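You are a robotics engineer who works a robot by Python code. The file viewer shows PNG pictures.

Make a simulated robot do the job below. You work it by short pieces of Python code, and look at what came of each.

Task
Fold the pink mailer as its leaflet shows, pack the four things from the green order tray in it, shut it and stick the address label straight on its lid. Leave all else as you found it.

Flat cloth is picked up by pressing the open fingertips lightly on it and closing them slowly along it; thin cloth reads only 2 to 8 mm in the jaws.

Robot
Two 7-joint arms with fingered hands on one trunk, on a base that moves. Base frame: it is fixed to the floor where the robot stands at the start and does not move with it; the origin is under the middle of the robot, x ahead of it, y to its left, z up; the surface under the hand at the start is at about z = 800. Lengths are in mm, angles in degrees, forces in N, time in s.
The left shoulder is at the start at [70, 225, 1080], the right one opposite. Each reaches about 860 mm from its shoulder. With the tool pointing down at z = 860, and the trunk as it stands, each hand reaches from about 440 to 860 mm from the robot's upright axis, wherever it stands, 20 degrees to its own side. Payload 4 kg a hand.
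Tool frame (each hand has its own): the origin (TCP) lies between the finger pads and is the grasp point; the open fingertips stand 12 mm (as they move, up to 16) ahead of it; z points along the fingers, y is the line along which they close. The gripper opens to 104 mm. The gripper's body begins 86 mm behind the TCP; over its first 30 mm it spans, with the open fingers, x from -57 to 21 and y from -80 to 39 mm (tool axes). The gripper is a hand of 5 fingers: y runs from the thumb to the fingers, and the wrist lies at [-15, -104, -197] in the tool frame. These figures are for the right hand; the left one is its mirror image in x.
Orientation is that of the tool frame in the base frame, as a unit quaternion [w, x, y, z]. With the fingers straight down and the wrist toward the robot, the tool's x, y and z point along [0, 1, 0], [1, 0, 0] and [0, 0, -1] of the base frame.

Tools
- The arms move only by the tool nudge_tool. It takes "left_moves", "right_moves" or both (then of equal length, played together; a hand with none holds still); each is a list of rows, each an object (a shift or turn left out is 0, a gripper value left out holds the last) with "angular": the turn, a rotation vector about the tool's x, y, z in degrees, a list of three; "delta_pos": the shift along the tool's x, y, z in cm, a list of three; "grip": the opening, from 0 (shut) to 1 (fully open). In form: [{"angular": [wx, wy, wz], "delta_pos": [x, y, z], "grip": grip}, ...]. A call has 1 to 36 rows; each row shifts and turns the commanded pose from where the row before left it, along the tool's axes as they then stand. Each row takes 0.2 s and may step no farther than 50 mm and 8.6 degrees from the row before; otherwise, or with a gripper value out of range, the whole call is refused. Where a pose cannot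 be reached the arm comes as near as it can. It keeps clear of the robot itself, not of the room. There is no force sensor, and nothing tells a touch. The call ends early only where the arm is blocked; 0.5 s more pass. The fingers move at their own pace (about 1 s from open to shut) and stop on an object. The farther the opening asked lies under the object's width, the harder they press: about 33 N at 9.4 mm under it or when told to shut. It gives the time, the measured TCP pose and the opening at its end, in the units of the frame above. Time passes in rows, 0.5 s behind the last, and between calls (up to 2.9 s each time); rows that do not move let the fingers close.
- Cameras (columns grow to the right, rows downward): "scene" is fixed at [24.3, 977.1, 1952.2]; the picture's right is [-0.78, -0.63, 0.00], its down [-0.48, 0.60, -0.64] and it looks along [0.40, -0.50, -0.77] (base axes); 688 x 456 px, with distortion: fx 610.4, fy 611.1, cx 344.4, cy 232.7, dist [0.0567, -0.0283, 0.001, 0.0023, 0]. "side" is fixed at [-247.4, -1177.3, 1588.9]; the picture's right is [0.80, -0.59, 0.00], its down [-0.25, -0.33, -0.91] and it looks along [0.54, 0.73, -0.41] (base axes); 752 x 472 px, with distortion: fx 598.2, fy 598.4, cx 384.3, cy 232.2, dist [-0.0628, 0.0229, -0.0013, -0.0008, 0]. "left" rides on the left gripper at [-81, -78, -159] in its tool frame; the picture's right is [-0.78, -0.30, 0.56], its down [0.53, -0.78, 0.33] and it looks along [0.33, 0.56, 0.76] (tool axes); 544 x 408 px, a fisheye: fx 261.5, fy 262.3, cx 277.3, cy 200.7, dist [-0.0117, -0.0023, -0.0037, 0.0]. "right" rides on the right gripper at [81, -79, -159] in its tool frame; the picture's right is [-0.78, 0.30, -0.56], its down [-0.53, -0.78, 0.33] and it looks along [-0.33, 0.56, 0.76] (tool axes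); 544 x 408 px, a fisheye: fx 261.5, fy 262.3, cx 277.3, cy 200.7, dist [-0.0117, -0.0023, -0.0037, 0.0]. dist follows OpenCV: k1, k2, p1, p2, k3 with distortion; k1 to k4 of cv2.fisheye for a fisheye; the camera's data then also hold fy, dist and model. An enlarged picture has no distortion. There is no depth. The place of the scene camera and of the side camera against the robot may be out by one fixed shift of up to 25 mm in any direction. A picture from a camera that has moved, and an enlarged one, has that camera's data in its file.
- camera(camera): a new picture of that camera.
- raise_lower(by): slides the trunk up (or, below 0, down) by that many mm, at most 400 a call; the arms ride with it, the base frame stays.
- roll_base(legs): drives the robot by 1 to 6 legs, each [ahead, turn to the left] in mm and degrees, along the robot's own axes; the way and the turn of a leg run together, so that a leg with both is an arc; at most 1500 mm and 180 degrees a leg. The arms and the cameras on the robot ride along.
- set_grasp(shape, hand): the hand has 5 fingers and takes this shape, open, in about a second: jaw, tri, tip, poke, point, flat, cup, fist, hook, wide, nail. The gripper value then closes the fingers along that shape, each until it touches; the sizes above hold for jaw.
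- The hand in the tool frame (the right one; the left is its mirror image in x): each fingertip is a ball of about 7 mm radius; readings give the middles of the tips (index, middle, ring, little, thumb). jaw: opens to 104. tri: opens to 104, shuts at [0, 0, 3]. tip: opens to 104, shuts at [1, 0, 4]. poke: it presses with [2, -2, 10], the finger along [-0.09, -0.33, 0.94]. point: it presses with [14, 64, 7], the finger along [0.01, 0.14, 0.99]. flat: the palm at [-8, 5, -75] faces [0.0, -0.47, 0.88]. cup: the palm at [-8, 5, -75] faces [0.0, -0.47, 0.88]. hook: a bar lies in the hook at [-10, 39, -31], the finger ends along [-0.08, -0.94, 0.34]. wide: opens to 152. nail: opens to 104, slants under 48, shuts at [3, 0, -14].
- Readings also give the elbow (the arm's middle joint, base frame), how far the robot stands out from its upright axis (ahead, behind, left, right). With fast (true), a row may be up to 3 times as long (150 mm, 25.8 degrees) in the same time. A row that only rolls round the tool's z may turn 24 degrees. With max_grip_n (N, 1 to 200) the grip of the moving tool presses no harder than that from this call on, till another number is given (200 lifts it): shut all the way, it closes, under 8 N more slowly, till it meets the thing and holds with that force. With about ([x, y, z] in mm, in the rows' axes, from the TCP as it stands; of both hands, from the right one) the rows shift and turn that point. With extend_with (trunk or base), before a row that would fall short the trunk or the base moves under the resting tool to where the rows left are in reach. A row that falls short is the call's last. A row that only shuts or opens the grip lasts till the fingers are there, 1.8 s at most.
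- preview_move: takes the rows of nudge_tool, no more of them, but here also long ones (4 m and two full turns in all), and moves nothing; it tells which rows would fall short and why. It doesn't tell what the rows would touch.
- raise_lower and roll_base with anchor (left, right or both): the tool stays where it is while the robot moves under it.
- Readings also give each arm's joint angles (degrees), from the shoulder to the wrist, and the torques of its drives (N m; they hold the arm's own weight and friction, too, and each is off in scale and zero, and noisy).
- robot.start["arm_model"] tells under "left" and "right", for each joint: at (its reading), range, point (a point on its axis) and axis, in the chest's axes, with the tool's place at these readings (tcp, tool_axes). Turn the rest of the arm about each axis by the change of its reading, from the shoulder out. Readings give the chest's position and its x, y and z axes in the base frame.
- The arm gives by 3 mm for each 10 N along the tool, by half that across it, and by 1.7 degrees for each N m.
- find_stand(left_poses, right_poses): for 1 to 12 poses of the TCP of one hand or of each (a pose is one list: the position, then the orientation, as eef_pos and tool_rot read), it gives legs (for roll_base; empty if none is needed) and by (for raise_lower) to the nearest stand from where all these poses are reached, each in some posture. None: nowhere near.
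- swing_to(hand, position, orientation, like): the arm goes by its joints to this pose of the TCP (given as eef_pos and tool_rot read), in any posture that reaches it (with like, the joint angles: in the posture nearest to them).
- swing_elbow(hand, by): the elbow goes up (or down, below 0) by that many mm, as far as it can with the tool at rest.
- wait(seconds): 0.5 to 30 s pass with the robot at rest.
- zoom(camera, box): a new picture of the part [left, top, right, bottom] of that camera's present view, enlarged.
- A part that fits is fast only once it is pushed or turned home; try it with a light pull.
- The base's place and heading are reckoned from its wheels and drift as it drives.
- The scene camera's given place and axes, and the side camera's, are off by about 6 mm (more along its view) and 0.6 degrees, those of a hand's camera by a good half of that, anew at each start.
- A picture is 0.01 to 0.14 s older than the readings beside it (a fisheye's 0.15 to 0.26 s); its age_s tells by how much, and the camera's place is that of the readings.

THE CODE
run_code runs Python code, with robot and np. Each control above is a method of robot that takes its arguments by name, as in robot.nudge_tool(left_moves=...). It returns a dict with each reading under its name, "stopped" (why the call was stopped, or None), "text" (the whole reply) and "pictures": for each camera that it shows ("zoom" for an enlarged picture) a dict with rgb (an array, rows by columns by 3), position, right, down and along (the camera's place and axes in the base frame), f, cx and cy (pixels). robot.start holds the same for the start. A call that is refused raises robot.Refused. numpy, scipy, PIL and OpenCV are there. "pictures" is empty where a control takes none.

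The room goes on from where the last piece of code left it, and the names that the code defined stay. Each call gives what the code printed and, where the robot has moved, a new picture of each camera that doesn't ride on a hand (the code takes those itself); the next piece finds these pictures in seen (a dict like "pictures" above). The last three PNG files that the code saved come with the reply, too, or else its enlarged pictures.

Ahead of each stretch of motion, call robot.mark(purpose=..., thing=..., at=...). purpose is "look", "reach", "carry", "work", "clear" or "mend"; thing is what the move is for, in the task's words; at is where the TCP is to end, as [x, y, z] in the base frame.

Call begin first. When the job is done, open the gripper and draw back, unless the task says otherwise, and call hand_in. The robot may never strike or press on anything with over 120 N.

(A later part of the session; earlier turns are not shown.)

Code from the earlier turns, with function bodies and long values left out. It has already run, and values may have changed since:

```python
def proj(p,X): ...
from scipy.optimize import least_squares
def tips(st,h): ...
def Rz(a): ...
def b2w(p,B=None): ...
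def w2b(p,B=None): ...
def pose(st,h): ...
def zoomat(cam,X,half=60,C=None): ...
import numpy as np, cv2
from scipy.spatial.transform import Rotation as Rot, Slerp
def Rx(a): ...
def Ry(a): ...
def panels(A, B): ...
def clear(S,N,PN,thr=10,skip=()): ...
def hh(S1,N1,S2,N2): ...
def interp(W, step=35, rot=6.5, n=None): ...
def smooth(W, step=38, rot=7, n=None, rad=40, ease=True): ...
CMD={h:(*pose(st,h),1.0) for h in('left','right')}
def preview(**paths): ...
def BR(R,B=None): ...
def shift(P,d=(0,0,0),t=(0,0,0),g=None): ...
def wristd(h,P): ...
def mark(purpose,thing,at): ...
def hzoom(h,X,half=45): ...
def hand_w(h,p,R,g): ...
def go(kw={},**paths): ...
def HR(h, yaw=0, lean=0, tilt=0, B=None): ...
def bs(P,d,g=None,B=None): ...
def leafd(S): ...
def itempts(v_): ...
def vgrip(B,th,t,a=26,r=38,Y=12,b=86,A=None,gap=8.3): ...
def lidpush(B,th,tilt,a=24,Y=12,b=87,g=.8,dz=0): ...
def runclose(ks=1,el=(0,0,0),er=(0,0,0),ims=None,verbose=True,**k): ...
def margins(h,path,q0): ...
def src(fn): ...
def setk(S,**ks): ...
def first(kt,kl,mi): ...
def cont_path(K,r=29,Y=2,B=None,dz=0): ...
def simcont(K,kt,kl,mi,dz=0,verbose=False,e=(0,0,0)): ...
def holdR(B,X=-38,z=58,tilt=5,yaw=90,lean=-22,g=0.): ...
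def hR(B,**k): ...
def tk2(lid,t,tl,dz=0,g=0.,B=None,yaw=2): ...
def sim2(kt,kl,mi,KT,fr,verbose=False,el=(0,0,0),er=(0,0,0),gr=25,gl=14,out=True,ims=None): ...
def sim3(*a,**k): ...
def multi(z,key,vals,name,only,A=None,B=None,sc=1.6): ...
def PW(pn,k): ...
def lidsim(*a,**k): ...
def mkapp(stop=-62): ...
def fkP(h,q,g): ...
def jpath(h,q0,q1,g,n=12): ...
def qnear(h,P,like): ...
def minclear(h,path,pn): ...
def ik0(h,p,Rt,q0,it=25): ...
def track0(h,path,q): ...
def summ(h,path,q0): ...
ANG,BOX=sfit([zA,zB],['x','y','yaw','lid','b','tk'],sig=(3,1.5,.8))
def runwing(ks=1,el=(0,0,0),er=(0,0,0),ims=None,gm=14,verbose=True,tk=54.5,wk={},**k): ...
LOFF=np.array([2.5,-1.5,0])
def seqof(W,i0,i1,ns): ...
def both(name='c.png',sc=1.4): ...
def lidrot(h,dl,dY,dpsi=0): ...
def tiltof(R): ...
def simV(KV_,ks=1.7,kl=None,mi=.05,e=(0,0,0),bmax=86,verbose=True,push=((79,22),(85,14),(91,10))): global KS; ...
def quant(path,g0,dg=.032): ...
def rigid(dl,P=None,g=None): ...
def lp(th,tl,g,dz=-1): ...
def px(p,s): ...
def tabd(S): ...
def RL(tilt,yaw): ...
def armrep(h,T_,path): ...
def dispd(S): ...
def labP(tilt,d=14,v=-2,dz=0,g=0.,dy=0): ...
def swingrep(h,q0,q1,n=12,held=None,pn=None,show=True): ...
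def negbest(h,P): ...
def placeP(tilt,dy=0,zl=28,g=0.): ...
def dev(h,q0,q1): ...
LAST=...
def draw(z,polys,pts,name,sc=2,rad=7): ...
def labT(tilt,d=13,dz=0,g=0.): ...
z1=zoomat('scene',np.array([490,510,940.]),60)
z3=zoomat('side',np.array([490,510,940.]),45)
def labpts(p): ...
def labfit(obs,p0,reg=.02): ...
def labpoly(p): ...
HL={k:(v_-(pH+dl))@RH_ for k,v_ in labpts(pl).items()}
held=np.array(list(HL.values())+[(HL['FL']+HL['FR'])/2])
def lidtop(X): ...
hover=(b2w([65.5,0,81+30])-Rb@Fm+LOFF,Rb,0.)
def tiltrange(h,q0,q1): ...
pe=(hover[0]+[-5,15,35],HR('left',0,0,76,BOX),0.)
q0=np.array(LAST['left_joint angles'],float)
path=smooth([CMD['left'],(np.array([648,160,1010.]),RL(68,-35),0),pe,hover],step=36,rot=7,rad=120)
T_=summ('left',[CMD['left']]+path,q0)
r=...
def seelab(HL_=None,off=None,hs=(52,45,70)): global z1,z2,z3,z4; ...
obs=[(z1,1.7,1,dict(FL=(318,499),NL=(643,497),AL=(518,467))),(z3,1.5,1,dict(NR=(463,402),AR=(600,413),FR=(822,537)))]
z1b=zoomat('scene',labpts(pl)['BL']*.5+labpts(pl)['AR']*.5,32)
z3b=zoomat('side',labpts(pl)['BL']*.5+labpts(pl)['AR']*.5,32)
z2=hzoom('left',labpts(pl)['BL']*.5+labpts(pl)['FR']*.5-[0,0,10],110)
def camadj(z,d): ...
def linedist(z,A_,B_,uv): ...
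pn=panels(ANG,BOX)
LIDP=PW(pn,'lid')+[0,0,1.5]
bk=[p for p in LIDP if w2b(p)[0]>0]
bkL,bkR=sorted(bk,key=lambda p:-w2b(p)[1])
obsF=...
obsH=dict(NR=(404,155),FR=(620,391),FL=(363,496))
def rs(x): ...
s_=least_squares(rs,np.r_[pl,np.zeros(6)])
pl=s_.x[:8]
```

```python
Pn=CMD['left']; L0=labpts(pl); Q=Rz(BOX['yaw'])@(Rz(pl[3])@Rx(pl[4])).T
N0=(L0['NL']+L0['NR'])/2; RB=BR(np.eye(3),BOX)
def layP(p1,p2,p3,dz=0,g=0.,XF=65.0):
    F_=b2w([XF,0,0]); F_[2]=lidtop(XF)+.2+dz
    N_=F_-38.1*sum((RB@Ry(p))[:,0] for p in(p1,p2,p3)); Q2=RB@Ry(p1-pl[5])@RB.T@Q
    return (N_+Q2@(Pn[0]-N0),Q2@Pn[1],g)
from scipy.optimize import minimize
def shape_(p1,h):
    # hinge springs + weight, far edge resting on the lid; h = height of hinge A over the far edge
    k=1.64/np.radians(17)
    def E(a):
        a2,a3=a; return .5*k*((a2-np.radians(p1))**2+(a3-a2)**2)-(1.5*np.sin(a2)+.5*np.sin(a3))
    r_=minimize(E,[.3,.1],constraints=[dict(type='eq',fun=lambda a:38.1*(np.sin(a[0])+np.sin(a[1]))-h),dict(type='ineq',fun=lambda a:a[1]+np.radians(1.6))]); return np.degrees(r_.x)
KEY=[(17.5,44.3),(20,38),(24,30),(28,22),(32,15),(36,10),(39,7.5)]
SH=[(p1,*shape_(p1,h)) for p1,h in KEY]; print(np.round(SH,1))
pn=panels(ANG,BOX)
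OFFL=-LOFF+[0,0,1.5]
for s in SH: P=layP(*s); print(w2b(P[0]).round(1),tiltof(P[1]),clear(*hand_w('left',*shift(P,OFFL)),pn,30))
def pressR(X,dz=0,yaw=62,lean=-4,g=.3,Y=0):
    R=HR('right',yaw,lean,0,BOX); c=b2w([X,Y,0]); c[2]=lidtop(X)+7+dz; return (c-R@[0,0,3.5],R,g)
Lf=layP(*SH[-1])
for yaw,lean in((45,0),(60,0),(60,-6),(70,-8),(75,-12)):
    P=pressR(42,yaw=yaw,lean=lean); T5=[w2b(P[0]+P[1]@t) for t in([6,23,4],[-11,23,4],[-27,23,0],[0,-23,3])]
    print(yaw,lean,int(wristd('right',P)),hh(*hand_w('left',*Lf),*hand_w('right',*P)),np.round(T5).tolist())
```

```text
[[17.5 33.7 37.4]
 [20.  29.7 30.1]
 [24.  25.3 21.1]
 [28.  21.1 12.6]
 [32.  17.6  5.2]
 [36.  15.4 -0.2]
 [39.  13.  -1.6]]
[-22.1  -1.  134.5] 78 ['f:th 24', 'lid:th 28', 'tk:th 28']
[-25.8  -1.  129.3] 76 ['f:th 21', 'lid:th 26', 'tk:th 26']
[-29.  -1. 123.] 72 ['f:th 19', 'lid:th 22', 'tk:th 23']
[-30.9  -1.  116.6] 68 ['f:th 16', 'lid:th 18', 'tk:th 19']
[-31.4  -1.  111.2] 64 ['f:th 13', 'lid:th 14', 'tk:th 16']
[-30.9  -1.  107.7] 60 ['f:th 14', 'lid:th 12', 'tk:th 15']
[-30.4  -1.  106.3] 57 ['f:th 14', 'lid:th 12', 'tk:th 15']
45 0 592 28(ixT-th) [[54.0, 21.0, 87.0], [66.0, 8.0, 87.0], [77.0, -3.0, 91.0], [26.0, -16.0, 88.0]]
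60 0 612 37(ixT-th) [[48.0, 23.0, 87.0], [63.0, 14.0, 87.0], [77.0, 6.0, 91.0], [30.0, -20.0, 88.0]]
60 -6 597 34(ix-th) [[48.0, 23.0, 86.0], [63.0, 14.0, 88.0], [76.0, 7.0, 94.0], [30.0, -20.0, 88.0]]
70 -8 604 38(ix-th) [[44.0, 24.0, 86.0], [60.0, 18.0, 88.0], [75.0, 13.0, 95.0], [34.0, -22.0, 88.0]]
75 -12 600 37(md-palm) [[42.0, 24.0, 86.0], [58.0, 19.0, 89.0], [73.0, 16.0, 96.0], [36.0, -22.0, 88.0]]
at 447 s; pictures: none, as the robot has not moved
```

```python
P1=layP(17.5,34.6,36.7,dz=4.5)
mark('carry','address label',layP(*SH[-1])[0])
r=go(left=interp([CMD['left'],P1],n=3),kw=dict(max_grip_n=10))
def want(p1,p2,p3,dz=0,XF=65.):
    F_=b2w([XF,0,0]); F_[2]=lidtop(XF)+.2+dz; N_=F_-38.1*sum((RB@Ry(p))[:,0] for p in(p1,p2,p3)); return np.r_[N_,BOX['yaw'],0,p1,p2,p3]
def look3(pw):
    global z1b,z3b,z2
    c=labpts(pw)['BL']*.5+labpts(pw)['AR']*.5
    z1b=zoomat('scene',c,34); draw(z1b,labpoly(pw),[],'a.png',1.7); z3b=zoomat('side',c,34); draw(z3b,labpoly(pw),[],'b.png',1.5)
    z2=hzoom('left',labpts(pw)['BL']*.5+labpts(pw)['FR']*.5,110); draw(camadj(z2,s_.x[8:]),labpoly(pw)+[LIDP],[],'c.png',2)
look3(want(17.5,34.6,36.7,4.5))
```

```text
t 448.3 rows 3 chest [68.2, 7.4, 1190.4]
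left at [692.5 -81.6 941.2] err [-0.9 -0.2  0.7] rot err [-0.  -0.2  0.1] open 0.0 q [  20.    6.  -48.   83. -102.  -50.  112.] elbow [302. 219. 887.]
right at [ 576.7 -320.9  967. ] err [ 0.4 -0.4  0.6] rot err [ 0.  -0.2  0. ] open 37.6 q [  4.  53. -24. 126.  -9. -46. 140.] elbow [  93. -487.  991.]
at 448 s; pictures: scene, side, a.png, b.png, c.png
```

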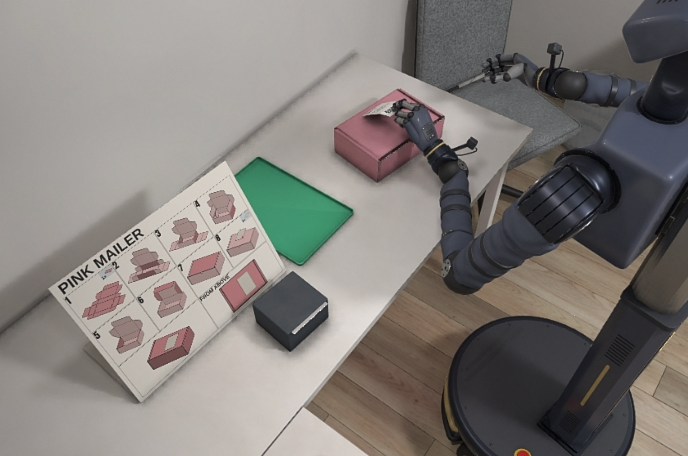

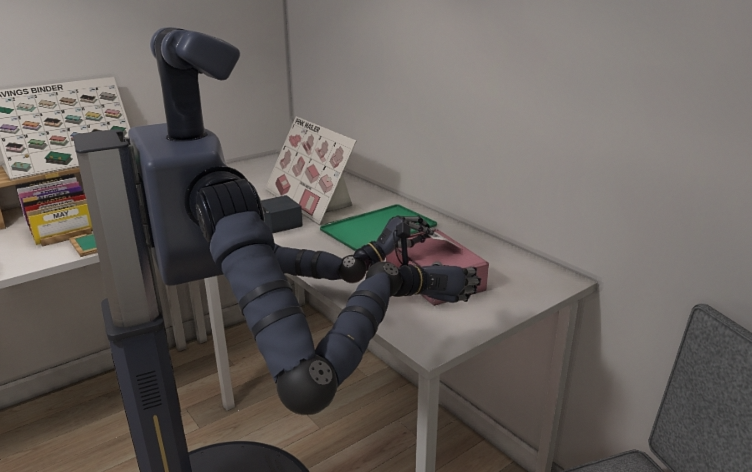

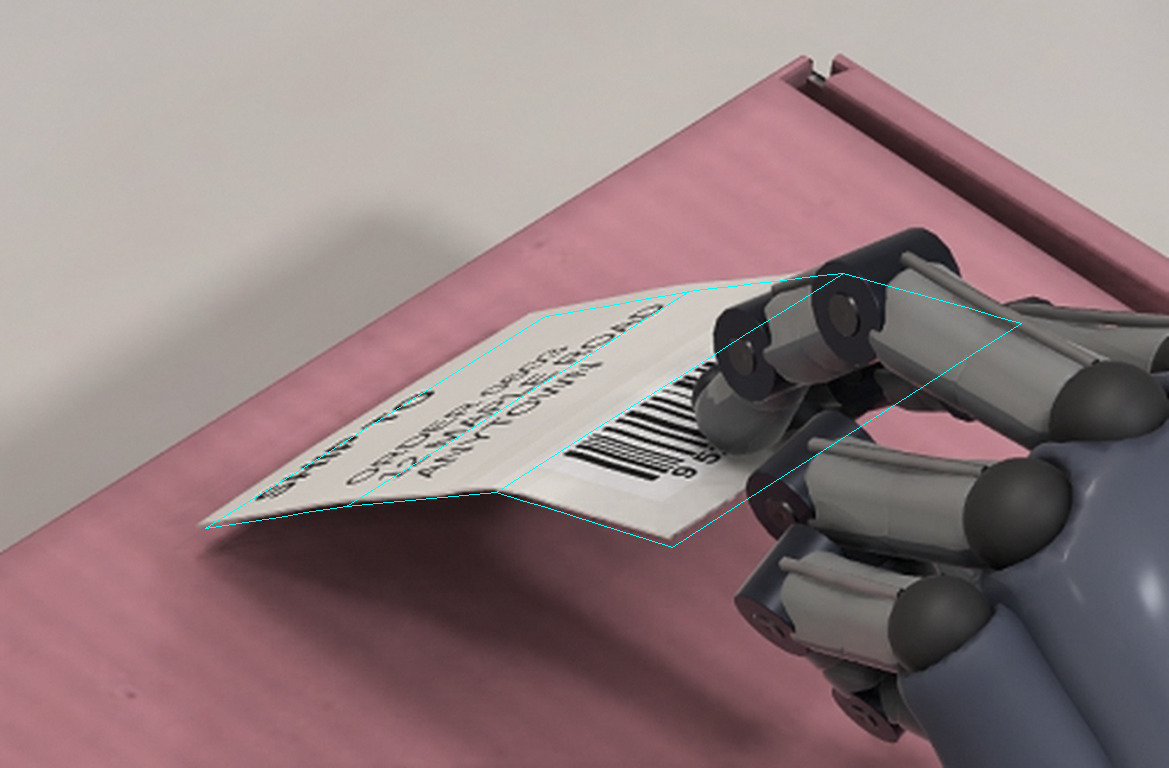

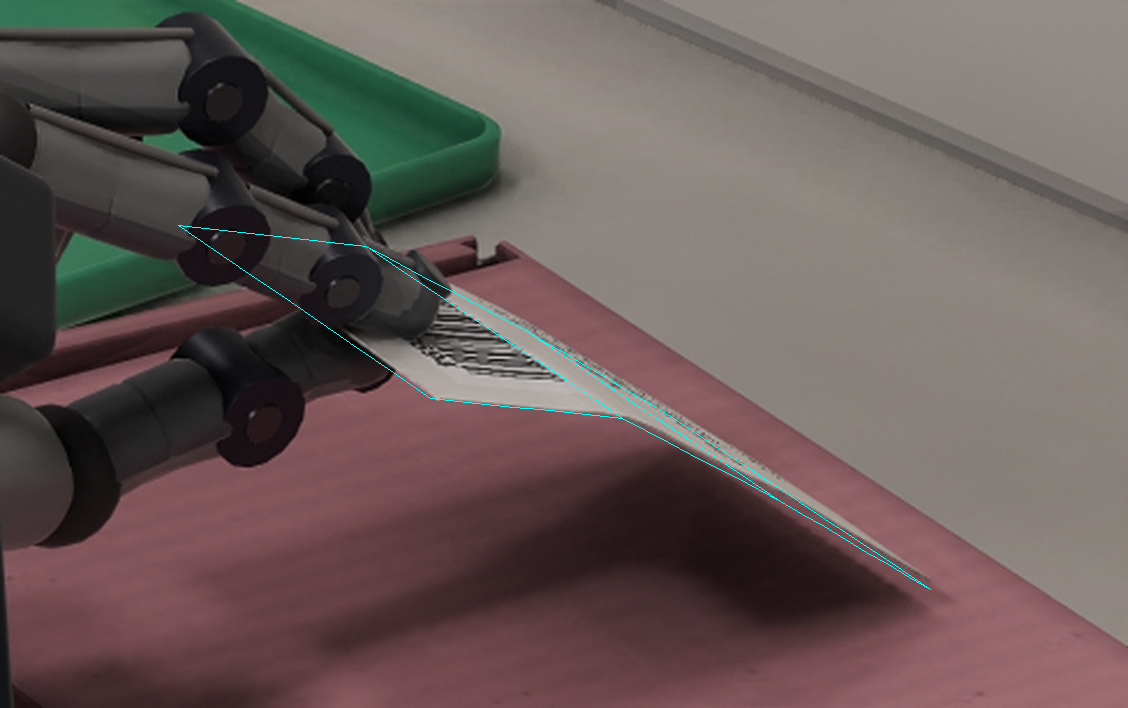

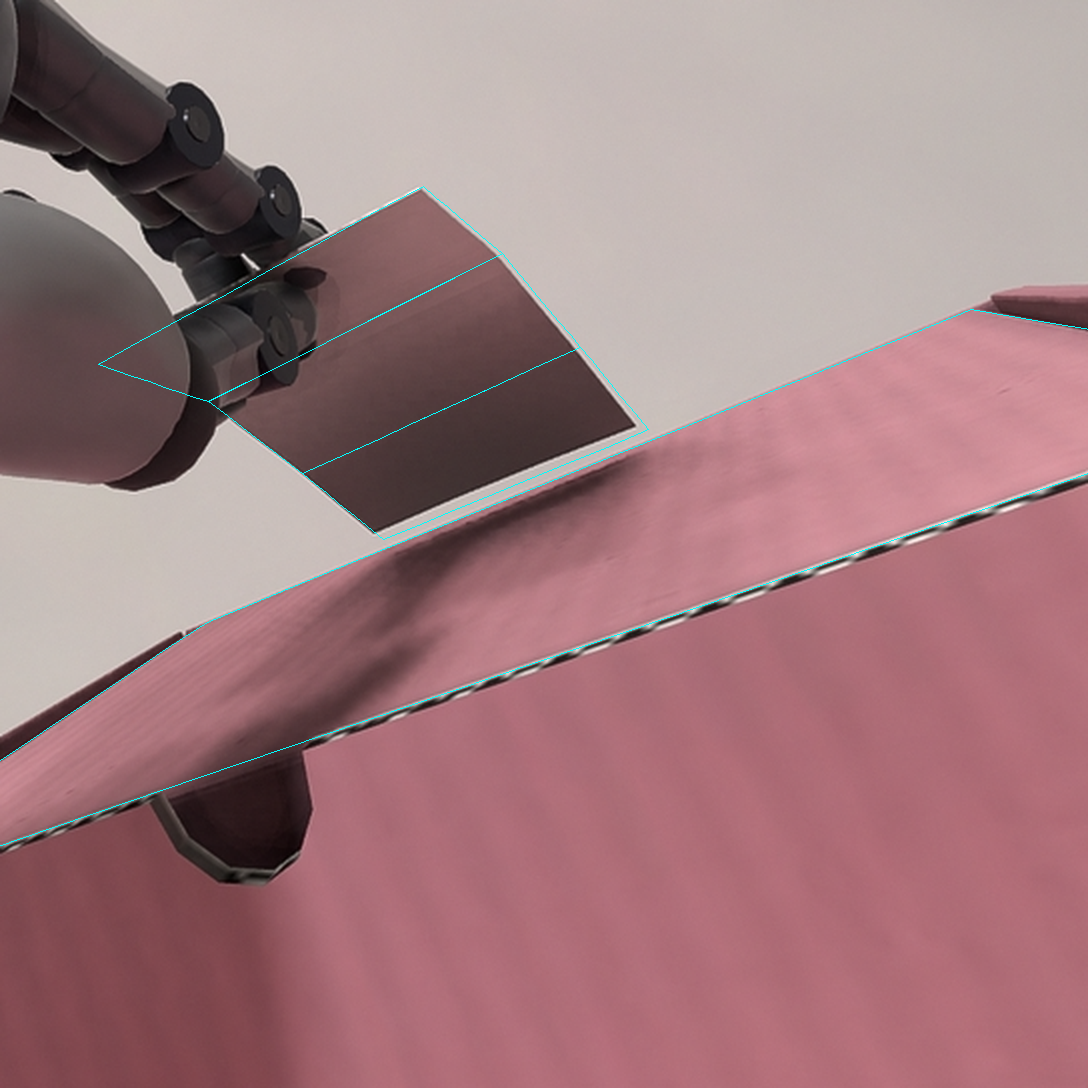

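```python
fix=RB@np.array([-.5,-.6,-.7])
Lp=[shift(layP(17.5,34.6,36.7,dz=1.5),fix)]+[shift(layP(*s),fix) for s in SH]
def pressR(X,dz=0,yaw=66,lean=-6,g=.3,Y=0):
    R=HR('right',yaw,lean,0,BOX); c=b2w([X,Y,0]); c[2]=lidtop(X)+7+dz; return (c-R@[0,0,3.5],R,g)
hR_=pressR(43,dz=28); qR=np.array(LAST['right_joint angles'],float)
mR=(b2w((10,-170,170)),interp([CMD['right'],hR_],n=2)[0][1],.33)
Rp=smooth([CMD['right'],mR,(b2w((48,-50,135)),interp([CMD['right'],hR_],n=8)[6][1],.3),hR_],step=35,rot=8,rad=50)
T_=summ('right',[CMD['right']]+Rp+[pressR(43,-5),pressR(8,-5),pressR(-30,-5)],qR); armrep('right',T_,Rp)
Lq=Lp+[Lp[-1]]*(len(Rp)-len(Lp)); print(len(Rp),[hh(*hand_w('left',*a),*hand_w('right',*b)) for a,b in zip(Lq,Rp)]); print([minclear('right',[P],pn) for P in Rp])
T_=summ('left',[CMD['left']]+Lp,np.array(LAST['left_joint angles'],float)); armrep('left',T_,Lp)
r=preview(left=Lq+[Lq[-1]],right=Rp+[pressR(43,-5)])
```

```text
right margins [59. 21.  1. 18. 87. 68. 32.] q6 -47.0 34.0 err 2.7 elz 988.0 |ely| 264.0 end [ 108.    4. -146.   73.   -9.   16.  120.    2.  415. -287. 1276.]
{'leaf': 550, 'wall': 312, 'tray': 372, 'disp': 606, 'tab': 178}
19 ['153(cam-th)', '153(cam-th)', '155(cam-th)', '159(cam-th)', '163(cam-th)', '167(cam-th)', '162(ix-thT)', '156(ix-thT)', '149(ix-thT)', '139(ix-thT)', '125(ix-ixT)', '109(ix-ixT)', '95(ix-ixT)', '84(ix-ixT)', '75(ix-ixT)', '66(ixT-thT)', '54(ixT-thT)', '47(ixT-thT)', '44(ixT-th)']
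[125.0, 118.0, 111.0, 104.0, 99.0, 94.0, 90.0, 86.0, 81.0, 73.0, 63.0, 56.0, 52.0, 49.0, 44.0, 39.0, 34.0, 30.0, 27.0]
left margins [80. 24. 98. 50. 61. 64. 59.] q6 -51.0 -41.0 err 0.0 elz 873.0 |ely| 190.0 end [ 14.   1. -38.  94. -70. -41.  76.   0. 264. 198. 873.]
{'leaf': 361, 'wall': 519, 'tray': 192, 'disp': 242, 'tab': 29}
every row is in reach
at 448 s; pictures: scene, side
```

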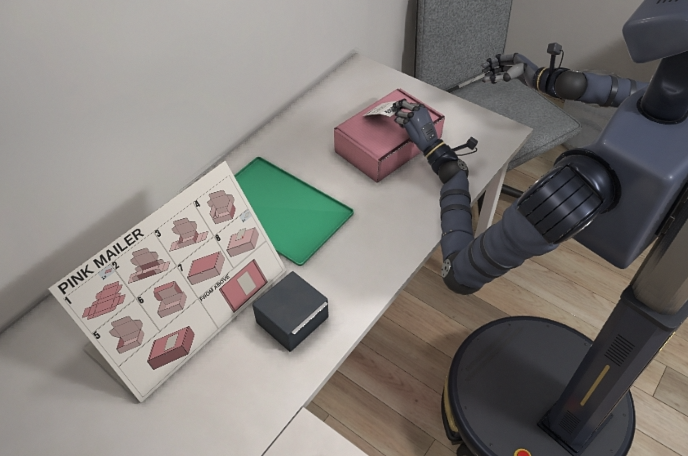

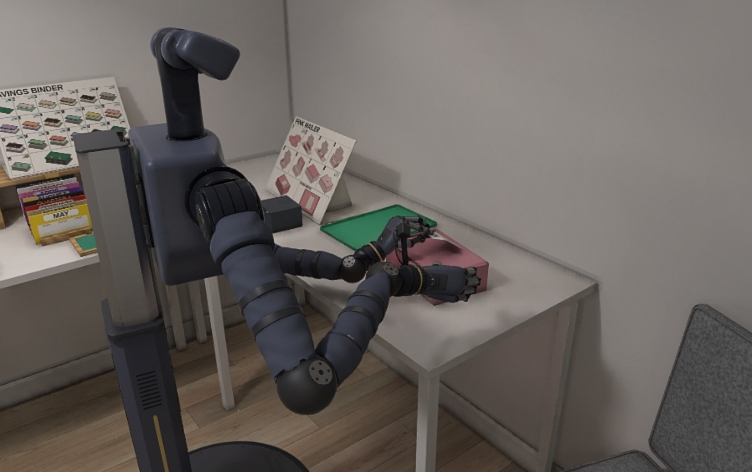

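```python
for m1,o1_,m2,o2_ in(((-60,-230,165),(-25,25,10),(10,-130,150),(20,0,0)),((-60,-230,165),(-30,20,0),(0,-150,150),(10,-5,0)),((-40,-220,160),(-20,15,15),(20,-120,145),(25,-8,3)),((-50,-230,160),(-10,30,0),(20,-120,145),(30,0,0))):
    Rp=smooth([CMD['right'],(b2w(m1),HR('right',*o1_,BOX),.33),(b2w(m2),HR('right',*o2_,BOX),.3),(b2w((48,-35,128)),HR('right',58,-5,0,BOX),.3),hR_],step=35,rot=8,rad=50)
    T_=summ('right',[CMD['right']]+Rp+[pressR(43,-5)],qR); print(len(Rp),min(int(hh(*hand_w('left',*Lp[-1]),*hand_w('right',*b)).split('(')[0]) for b in Rp))
```

```text
right margins [70. 29. 82. 18. 87. 47. 32.] q6 -68.0 -47.0 err 0.0 elz 988.0 |ely| 298.0 end [  70.    6.  -64.   45.   77.  -58.  -40.    0.  409. -290. 1086.]
21 44
right margins [70. 29. 83. 18. 88. 33. 32.] q6 -82.0 -47.0 err 0.0 elz 988.0 |ely| 297.0 end [  70.    6.  -63.   45.   76.  -59.  -40.    0.  408. -289. 1084.]
22 44
right margins [70. 29. 80. 18. 86. 43. 32.] q6 -72.0 -47.0 err 0.0 elz 988.0 |ely| 299.0 end [  70.    6.  -65.   45.   78.  -58.  -40.    0.  409. -291. 1087.]
21 44
right margins [70. 29. 78. 18. 83. 54. 32.] q6 -61.0 -42.0 err 0.0 elz 988.0 |ely| 302.0 end [  72.    6.  -68.   45.   81.  -56.  -39.    0.  411. -294. 1094.]
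20 44
at 448 s; pictures: none, as the robot has not moved
```

```python
m1,o1_,m2,o2_=(-45,-222,160),(-20,18,12),(20,-120,145),(25,-6,2)
Rp=smooth([CMD['right'],(b2w(m1),HR('right',*o1_,BOX),.33),(b2w(m2),HR('right',*o2_,BOX),.3),(b2w((48,-35,128)),HR('right',58,-5,0,BOX),.3),hR_],step=35,rot=8,rad=50)
Lq=Lp+[Lp[-1]]*(len(Rp)-len(Lp))
r=preview(left=Lq,right=Rp)
if 'every row is in reach' in r['text']:
    mark('carry','address label',Lp[-1][0])
    r=go(left=Lq,right=Rp,kw=dict(max_grip_n=10))
    pw=want(*SH[-1]); look3(pw)
    z4=hzoom('right',b2w([20,0,85]),80); draw(z4,labpoly(pw)+[LIDP],tips(LAST,'right'),'c.png',2)
    print([w2b(t).round(1) for t in tips(LAST,'right')])
```

```text
every row is in reach
t 453.0 rows 21 chest [69.0, 8.0, 1189.0]
left at [684.9 -80.9 906.8] err [ 0.3 -0.1 -0.2] rot err [-0.1 -0.2 -0. ] open 0.0 q [ 18.   6. -45.  93. -67. -47.  80.] elbow [288. 218. 882.]
right at [757.5 -88.2 920.8] err [-0.2  1.3  0.4] rot err [ 0.2 -0.4  0.1] open 30.5 q [ 72.   7. -63.  48.  77. -61. -37.] elbow [ 411. -296. 1101.]
[array([ 46.6,  24.8, 114.5]), array([ 61.8,  15.7, 116.9]), array([ 76.3,  11.9, 121. ]), array([ 89.4,   7.5, 136.7]), array([ 33.3, -20. , 116.6])]
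at 453 s; pictures: scene, side, a.png, b.png, c.png
```

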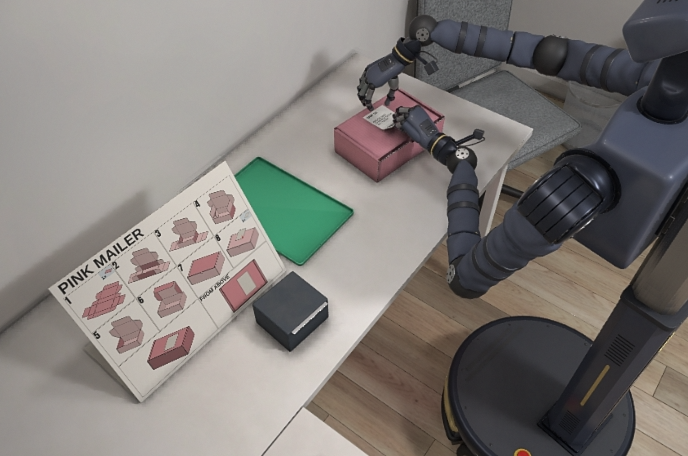

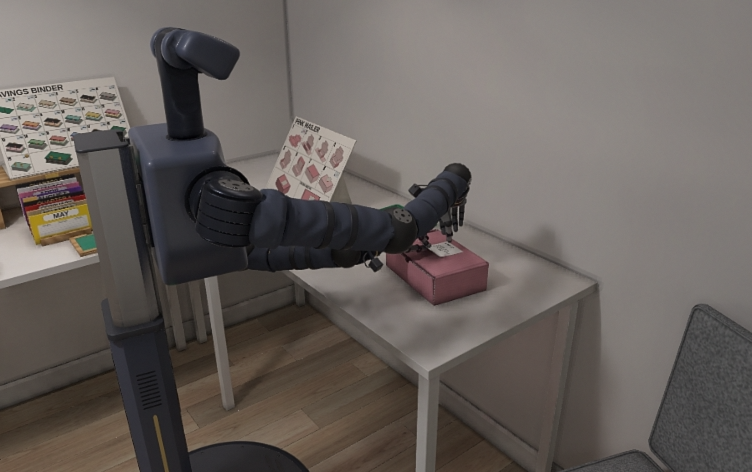

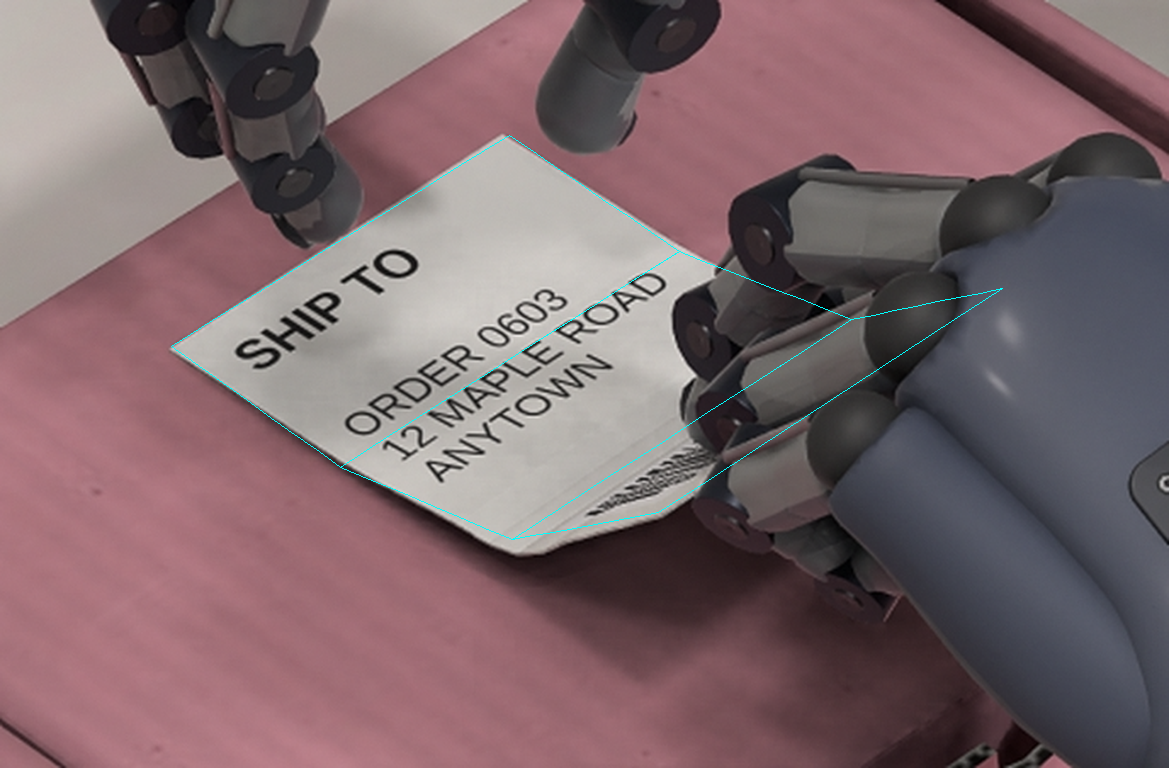

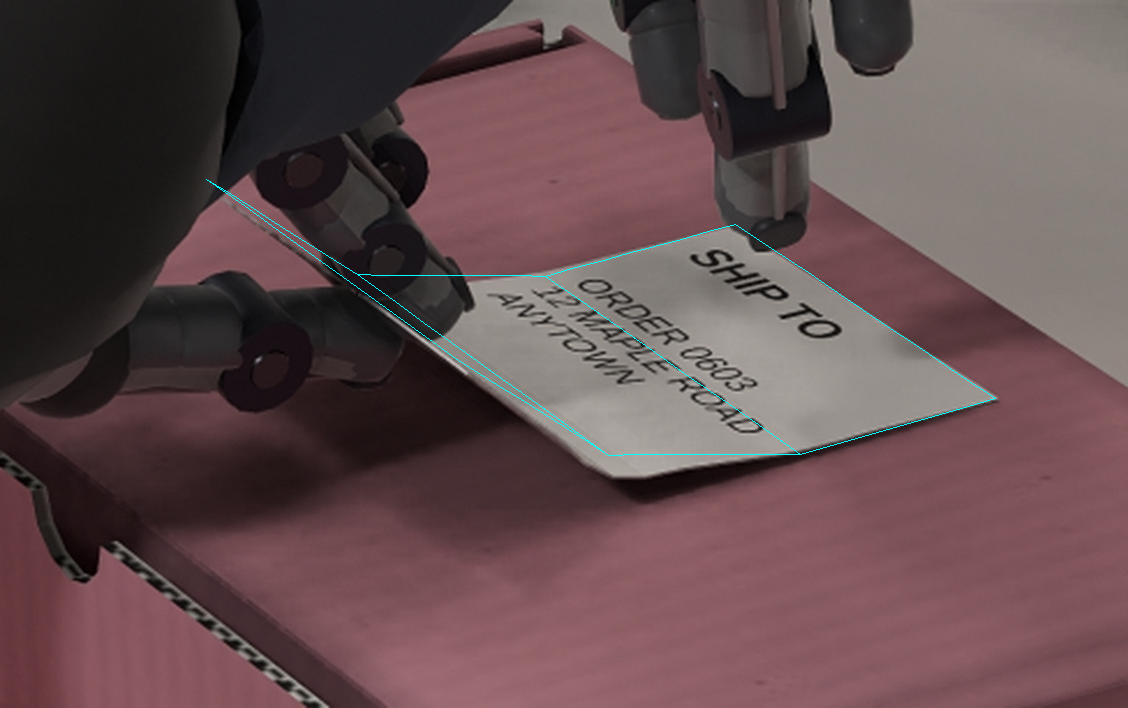

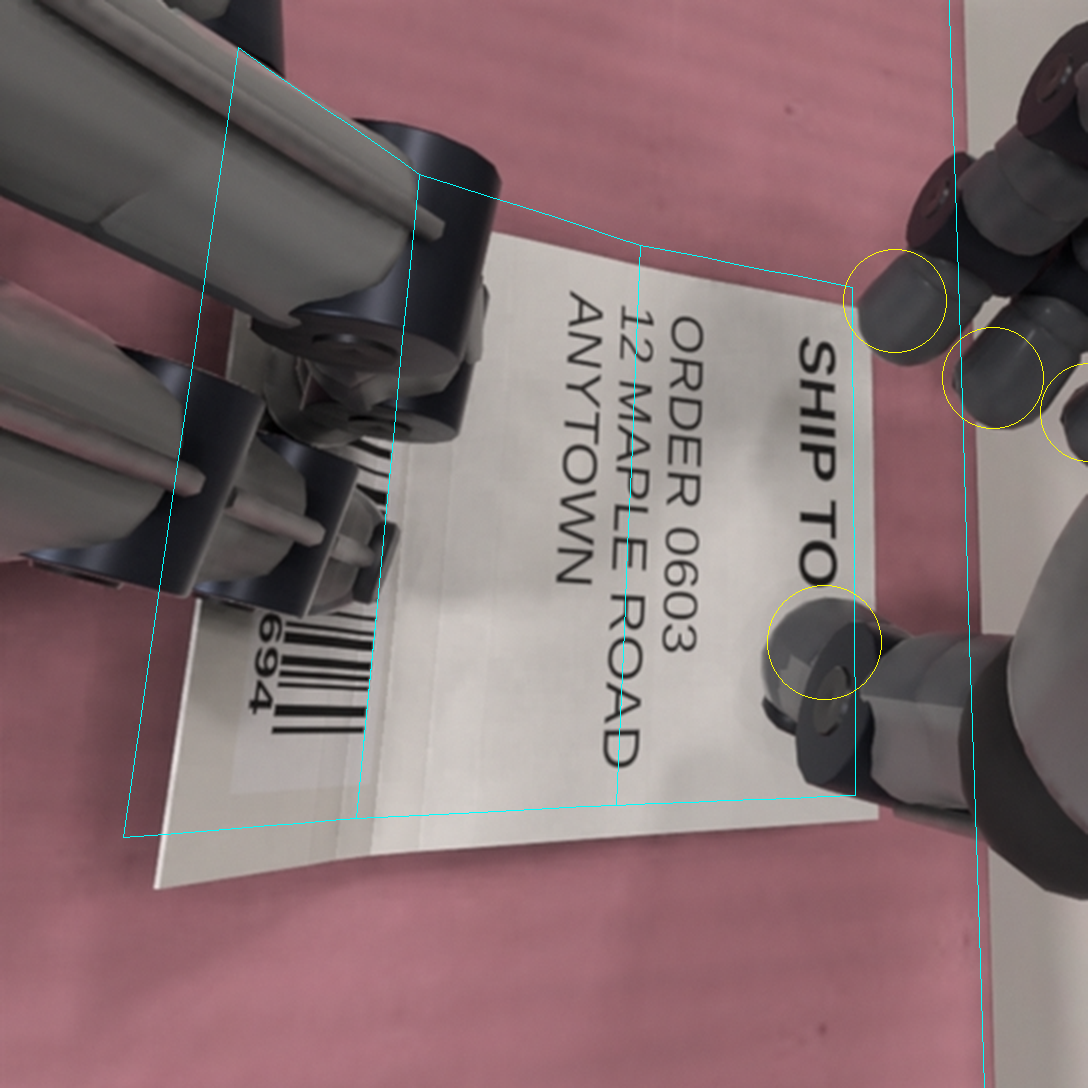

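```python
obs=[(z1b,1.7,1,dict(FL=(170,349),FR=(504,135),AL=(527,556),NL=(666,513))),(z3b,1.5,1,dict(NR=(465,374),AR=(620,478),FR=(998,399),FL=(735,225)))]
def rs2(p):
    L_=labpts(p); return np.r_[np.concatenate([(proj(z,L_[k][None])[0]-px(uv,s))*np.linalg.norm(L_[k]-np.array(z['position']))/z['f']*w for z,s,w,d in obs for k,uv in d.items()]),(p[7]-p[6])*.5]
s2=least_squares(rs2,pw); p2_=s2.x; print(p2_.round(1),s2.fun.round(1))
print({k:np.r_[w2b(v_)[:2],v_[2]-lidtop(w2b(v_)[0])].round(1) for k,v_ in labpts(p2_).items()})
T5=tips(LAST,'left')+OFFL; print([w2b(t).round(1) for t in T5[[0,1,4]]])
draw(z3b,labpoly(p2_),T5[[0,1,4]],'b.png',1.5)
```

```text
[676.4 -80.  912.2  -7.1   0.3  41.6   3.4   3.4] [ 0.4 -0.1 -0.  -0.  -0.6 -0.2  0.3  0.4  0.8 -0.1 -0.9 -0.1  0.5  0.1 -0.3  0.   0. ]
{'NL': array([-39.9,  35.9,  32.9]), 'NR': array([-38.4, -40.1,  32.5]), 'AL': array([-11.4,  36.6,   6.8]), 'AR': array([ -9.9, -39.4,   6.4]), 'BL': array([26.6, 37.4,  3.5]), 'BR': array([ 28.1, -38.6,   3. ]), 'FL': array([64.6, 38.1,  0.1]), 'FR': array([ 66.1, -37.8,  -0.3])}
[array([-28.1,  -9.6, 107.9]), array([-27. ,   7.8, 108.5]), array([-34.3,  -2.2,  98.7])]
at 453 s; pictures: b.png
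```

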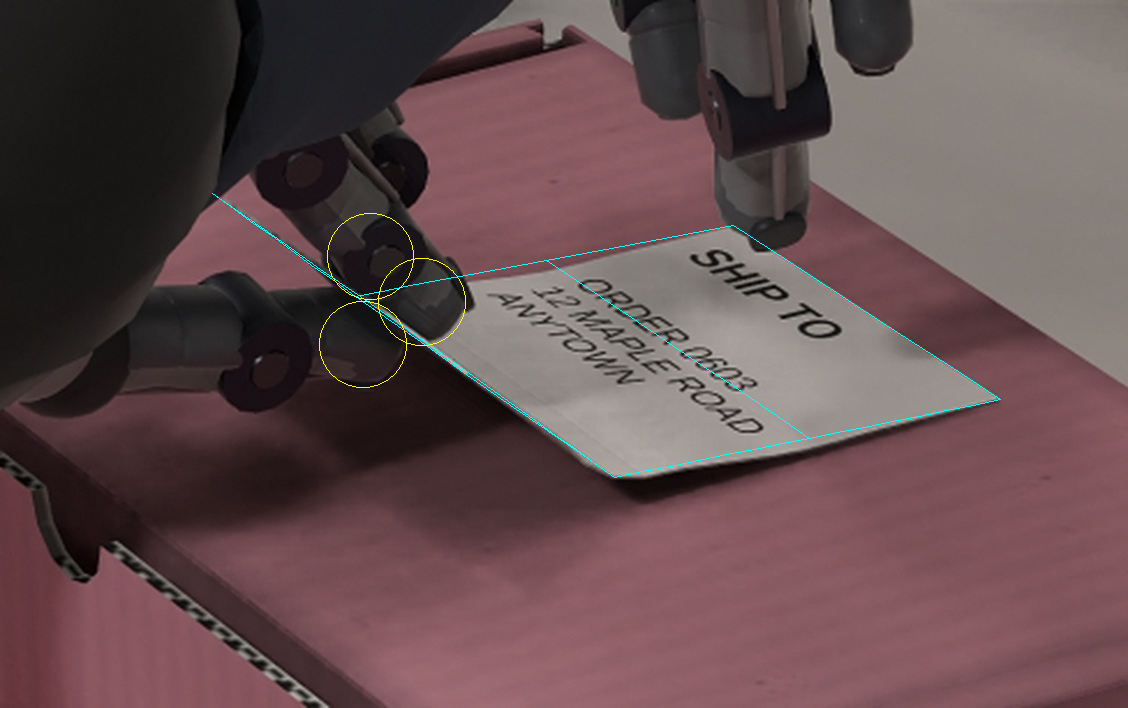

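```python
Fc=b2w([65,0,81]); Qz=Rz(-.8); P_=CMD['left']; Pl=(Fc+Qz@(P_[0]-Fc)+[0,0,-2.5],Qz@P_[1],0.)
Rp=[pressR(44,18),pressR(44,9),pressR(44,3),pressR(44,0),pressR(44,-3),pressR(44,-5),pressR(44,-5)]
print(hh(*hand_w('left',*Pl),*hand_w('right',*Rp[-1])))
mark('work','address label',Rp[-1][0])
r=go(left=[Pl]*len(Rp),right=Rp,kw=dict(max_grip_n=10))
print([np.r_[w2b(t)[:2],t[2]-lidtop(w2b(t)[0])].round(1) for t in tips(LAST,'right')],np.round(LAST['right_joint torques'],1))
pw=want(42,9,-1.6); look3(pw)
z4=hzoom('right',b2w([20,0,85]),80); draw(z4,labpoly(pw)+[LIDP],tips(LAST,'right'),'c.png',2)
```

```text
40(ix-th)
t 454.8 rows 7 chest [65.7, 7.6, 1191.6]
left at [684.9 -79.4 905.3] err [0.1 0.  0.8] rot err [ 0.1 -0.3 -0.2] open 0.0 q [ 18.   6. -45.  94. -67. -46.  80.] elbow [291. 224. 880.]
right at [759.2 -88.  893.3] err [0.5 1.6 5.9] rot err [ 0.5 -0.5  0.1] open 32.5 q [ 70.   6. -63.  45.  77. -58. -40.] elbow [ 411. -288. 1087.]
[array([47.6, 23.6,  7. ]), array([63.5, 16.2,  8.5]), array([77.9, 12.4, 12.1]), array([91. ,  7.9, 27.5]), array([ 35.2, -19.3,   9.4])] [14.6  1.9  4.6  2.4 -0.1 -0.1  0.3]
at 455 s; pictures: scene, side, a.png, b.png, c.png
```

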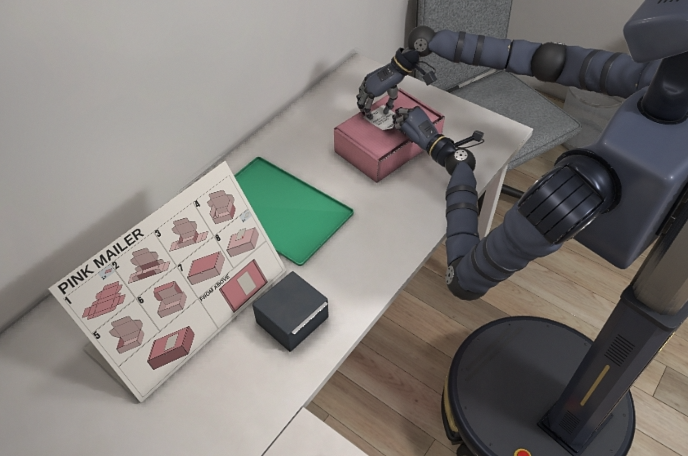

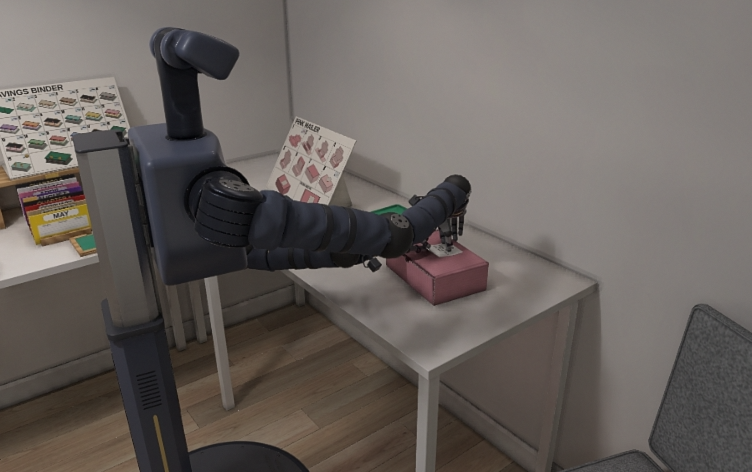

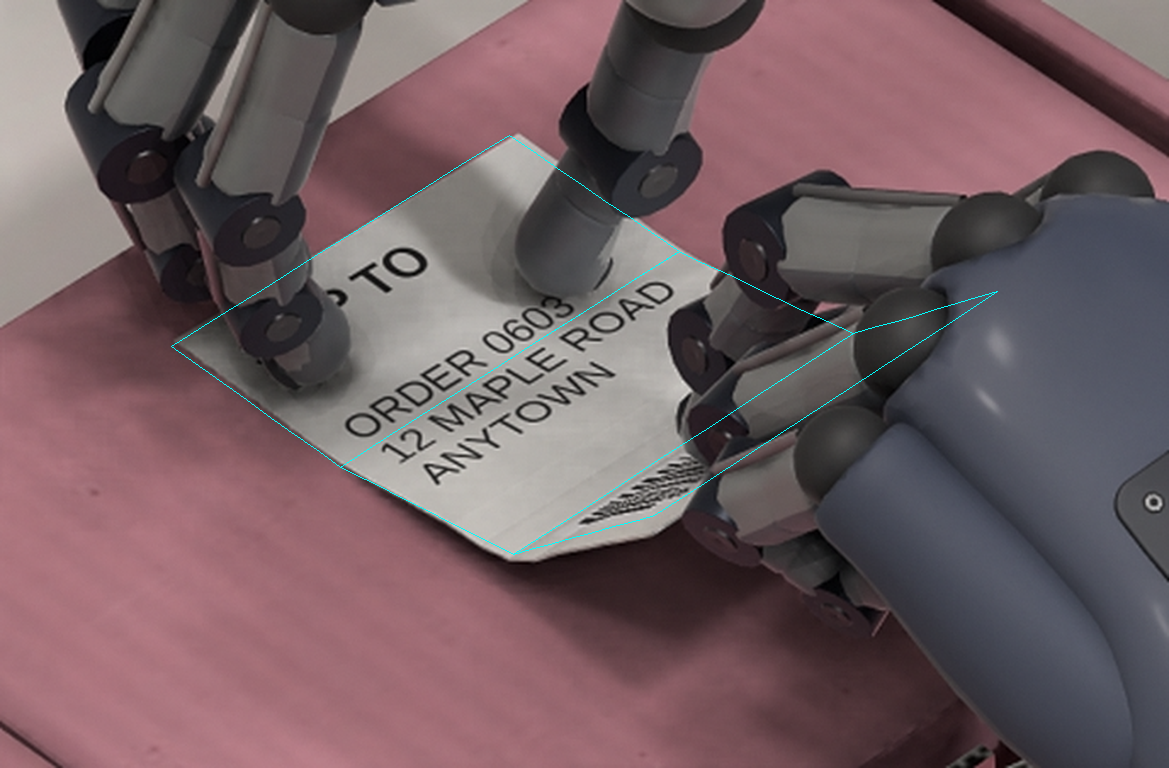

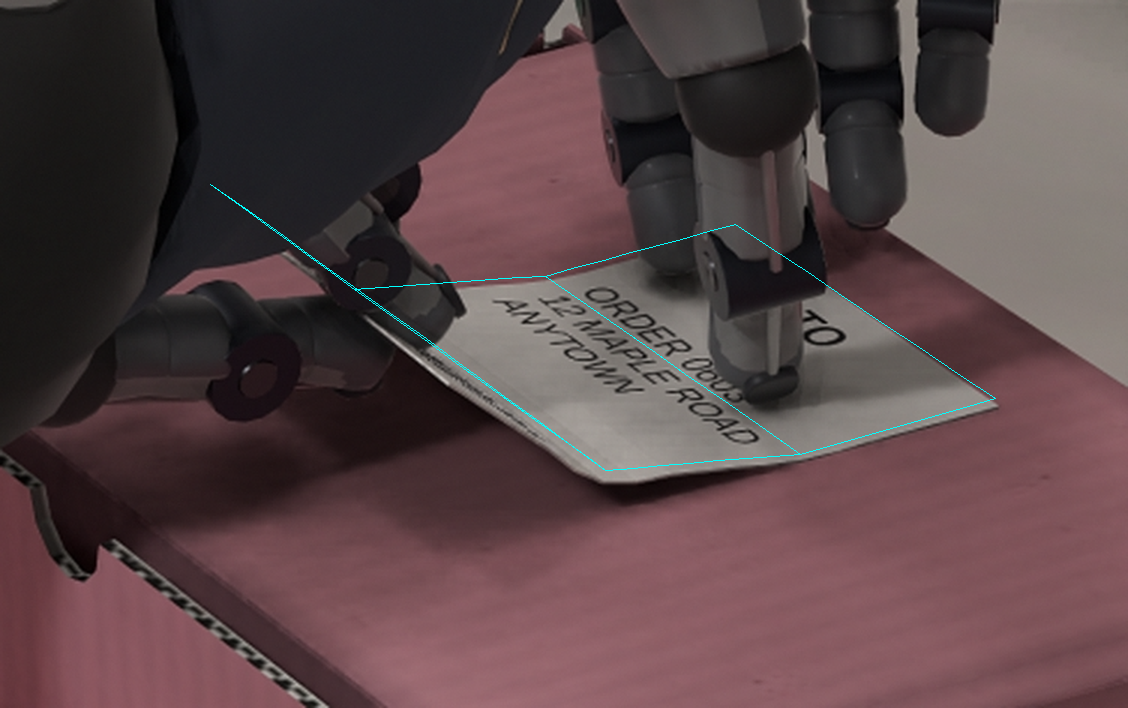

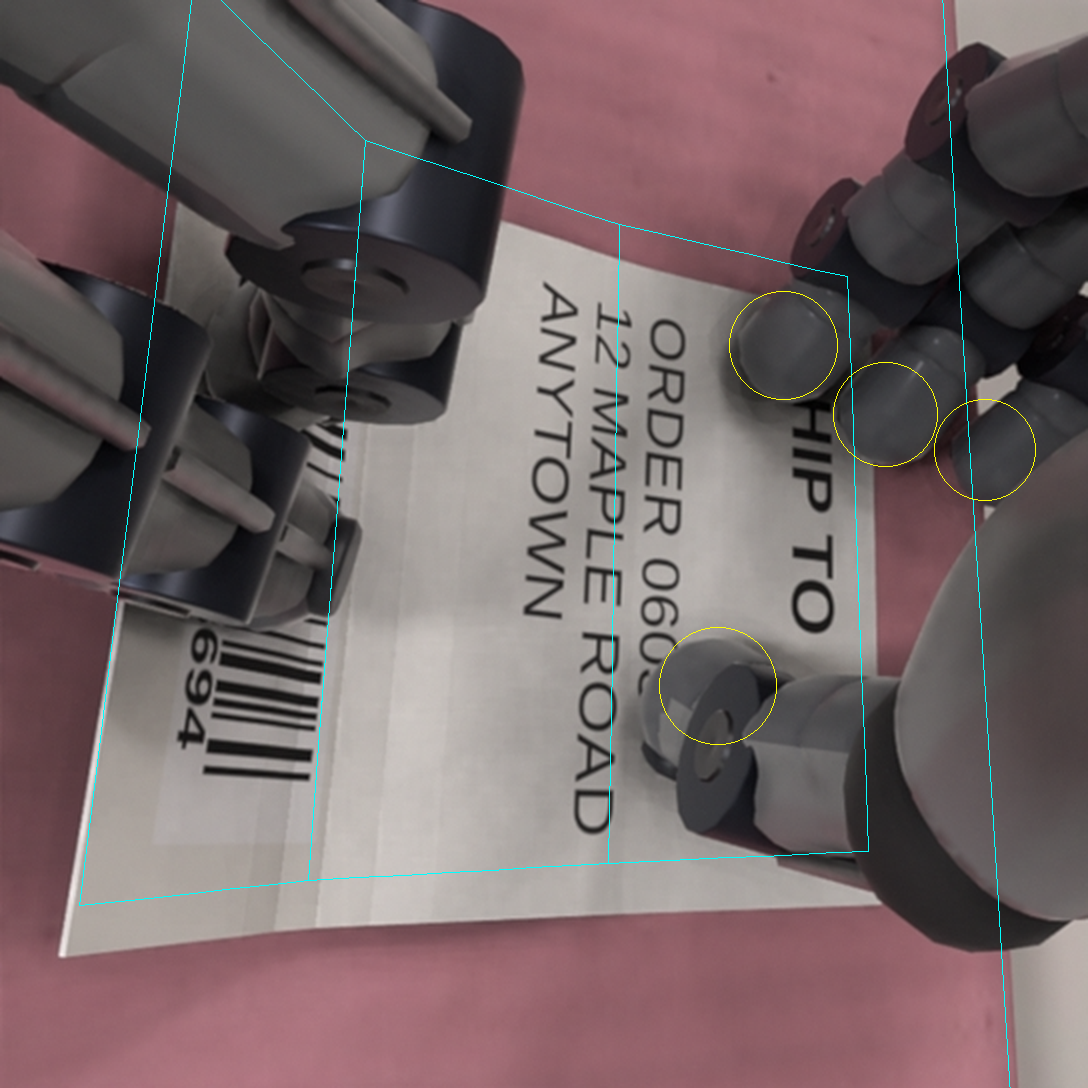

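```python
P_=CMD['left']; o_=shift(P_,t=(0,4,0),g=.1); o2=shift(P_,t=(0,8,0),g=.2)
Lp=[o_,o2,o2,bs(o2,(-8,0,2)),bs(o2,(-20,0,5)),bs(o2,(-38,3,12)),bs(o2,(-62,14,26),g=.25),bs(o2,(-85,45,45),g=.3),bs(o2,(-100,85,60),g=.35)]
print([minclear('left',[shift(P,OFFL)],pn) for P in Lp],[hh(*hand_w('left',*P),*hand_w('right',*CMD['right'])) for P in Lp[::2]])
print([hh(*hand_w('left',*Lp[-1]),*hand_w('right',*pressR(X,dz))) for X,dz in((8,-5),(-30,-5),(-30,15))])
T_=summ('left',[P_]+Lp,np.array(LAST['left_joint angles'],float)); armrep('left',T_,Lp)
r=preview(left=Lp)
if 'every row is in reach' in r['text']:
    mark('clear','address label',Lp[-1][0])
    r=go(left=Lp,kw=dict(max_grip_n=10))
    pw=want(-1.6,-1.6,-1.6); look3(pw)
    z4=hzoom('right',b2w([10,0,85]),90); draw(z4,labpoly(pw)+[LIDP],tips(LAST,'right'),'c.png',2)
```

```text
[9.0, 8.0, 8.0, 10.0, 10.0, 17.0, 32.0, 59.0, 79.0] ['34(ixT-th)', '29(ixT-th)', '38(ix-cam)', '43(ix-cam)', '96(ix-cam)']
['87(ix-cam)', '73(ixT-palm)', '71(ixT-palm)']
left margins [ 72.  29. 101.  18.  98.  62.  92.] q6 -53.0 -46.0 err 0.0 elz 874.0 |ely| 213.0 end [  6.  22. -41. 126. -53. -53.  65.   0. 235. 321. 884.]
{'leaf': 369, 'wall': 530, 'tray': 209, 'disp': 230, 'tab': 55}
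every row is in reach
t 457.7 rows 9 chest [67.1, 8.1, 1191.2]
left at [603.7  17.1 969.9] err [ 1.4 -1.4 -1.3] rot err [ 0.1 -0.3 -0.2] open 37.3 q [  8.  23. -43. 125. -53. -54.  67.] elbow [245. 328. 884.]
right at [758.9 -88.1 893.6] err [0.2 1.5 6.2] rot err [ 0.5 -0.5  0.1] open 29.4 q [ 71.   6. -65.  45.  78. -58. -40.] elbow [ 411. -290. 1088.]
at 458 s; pictures: scene, side, a.png, b.png, c.png
```

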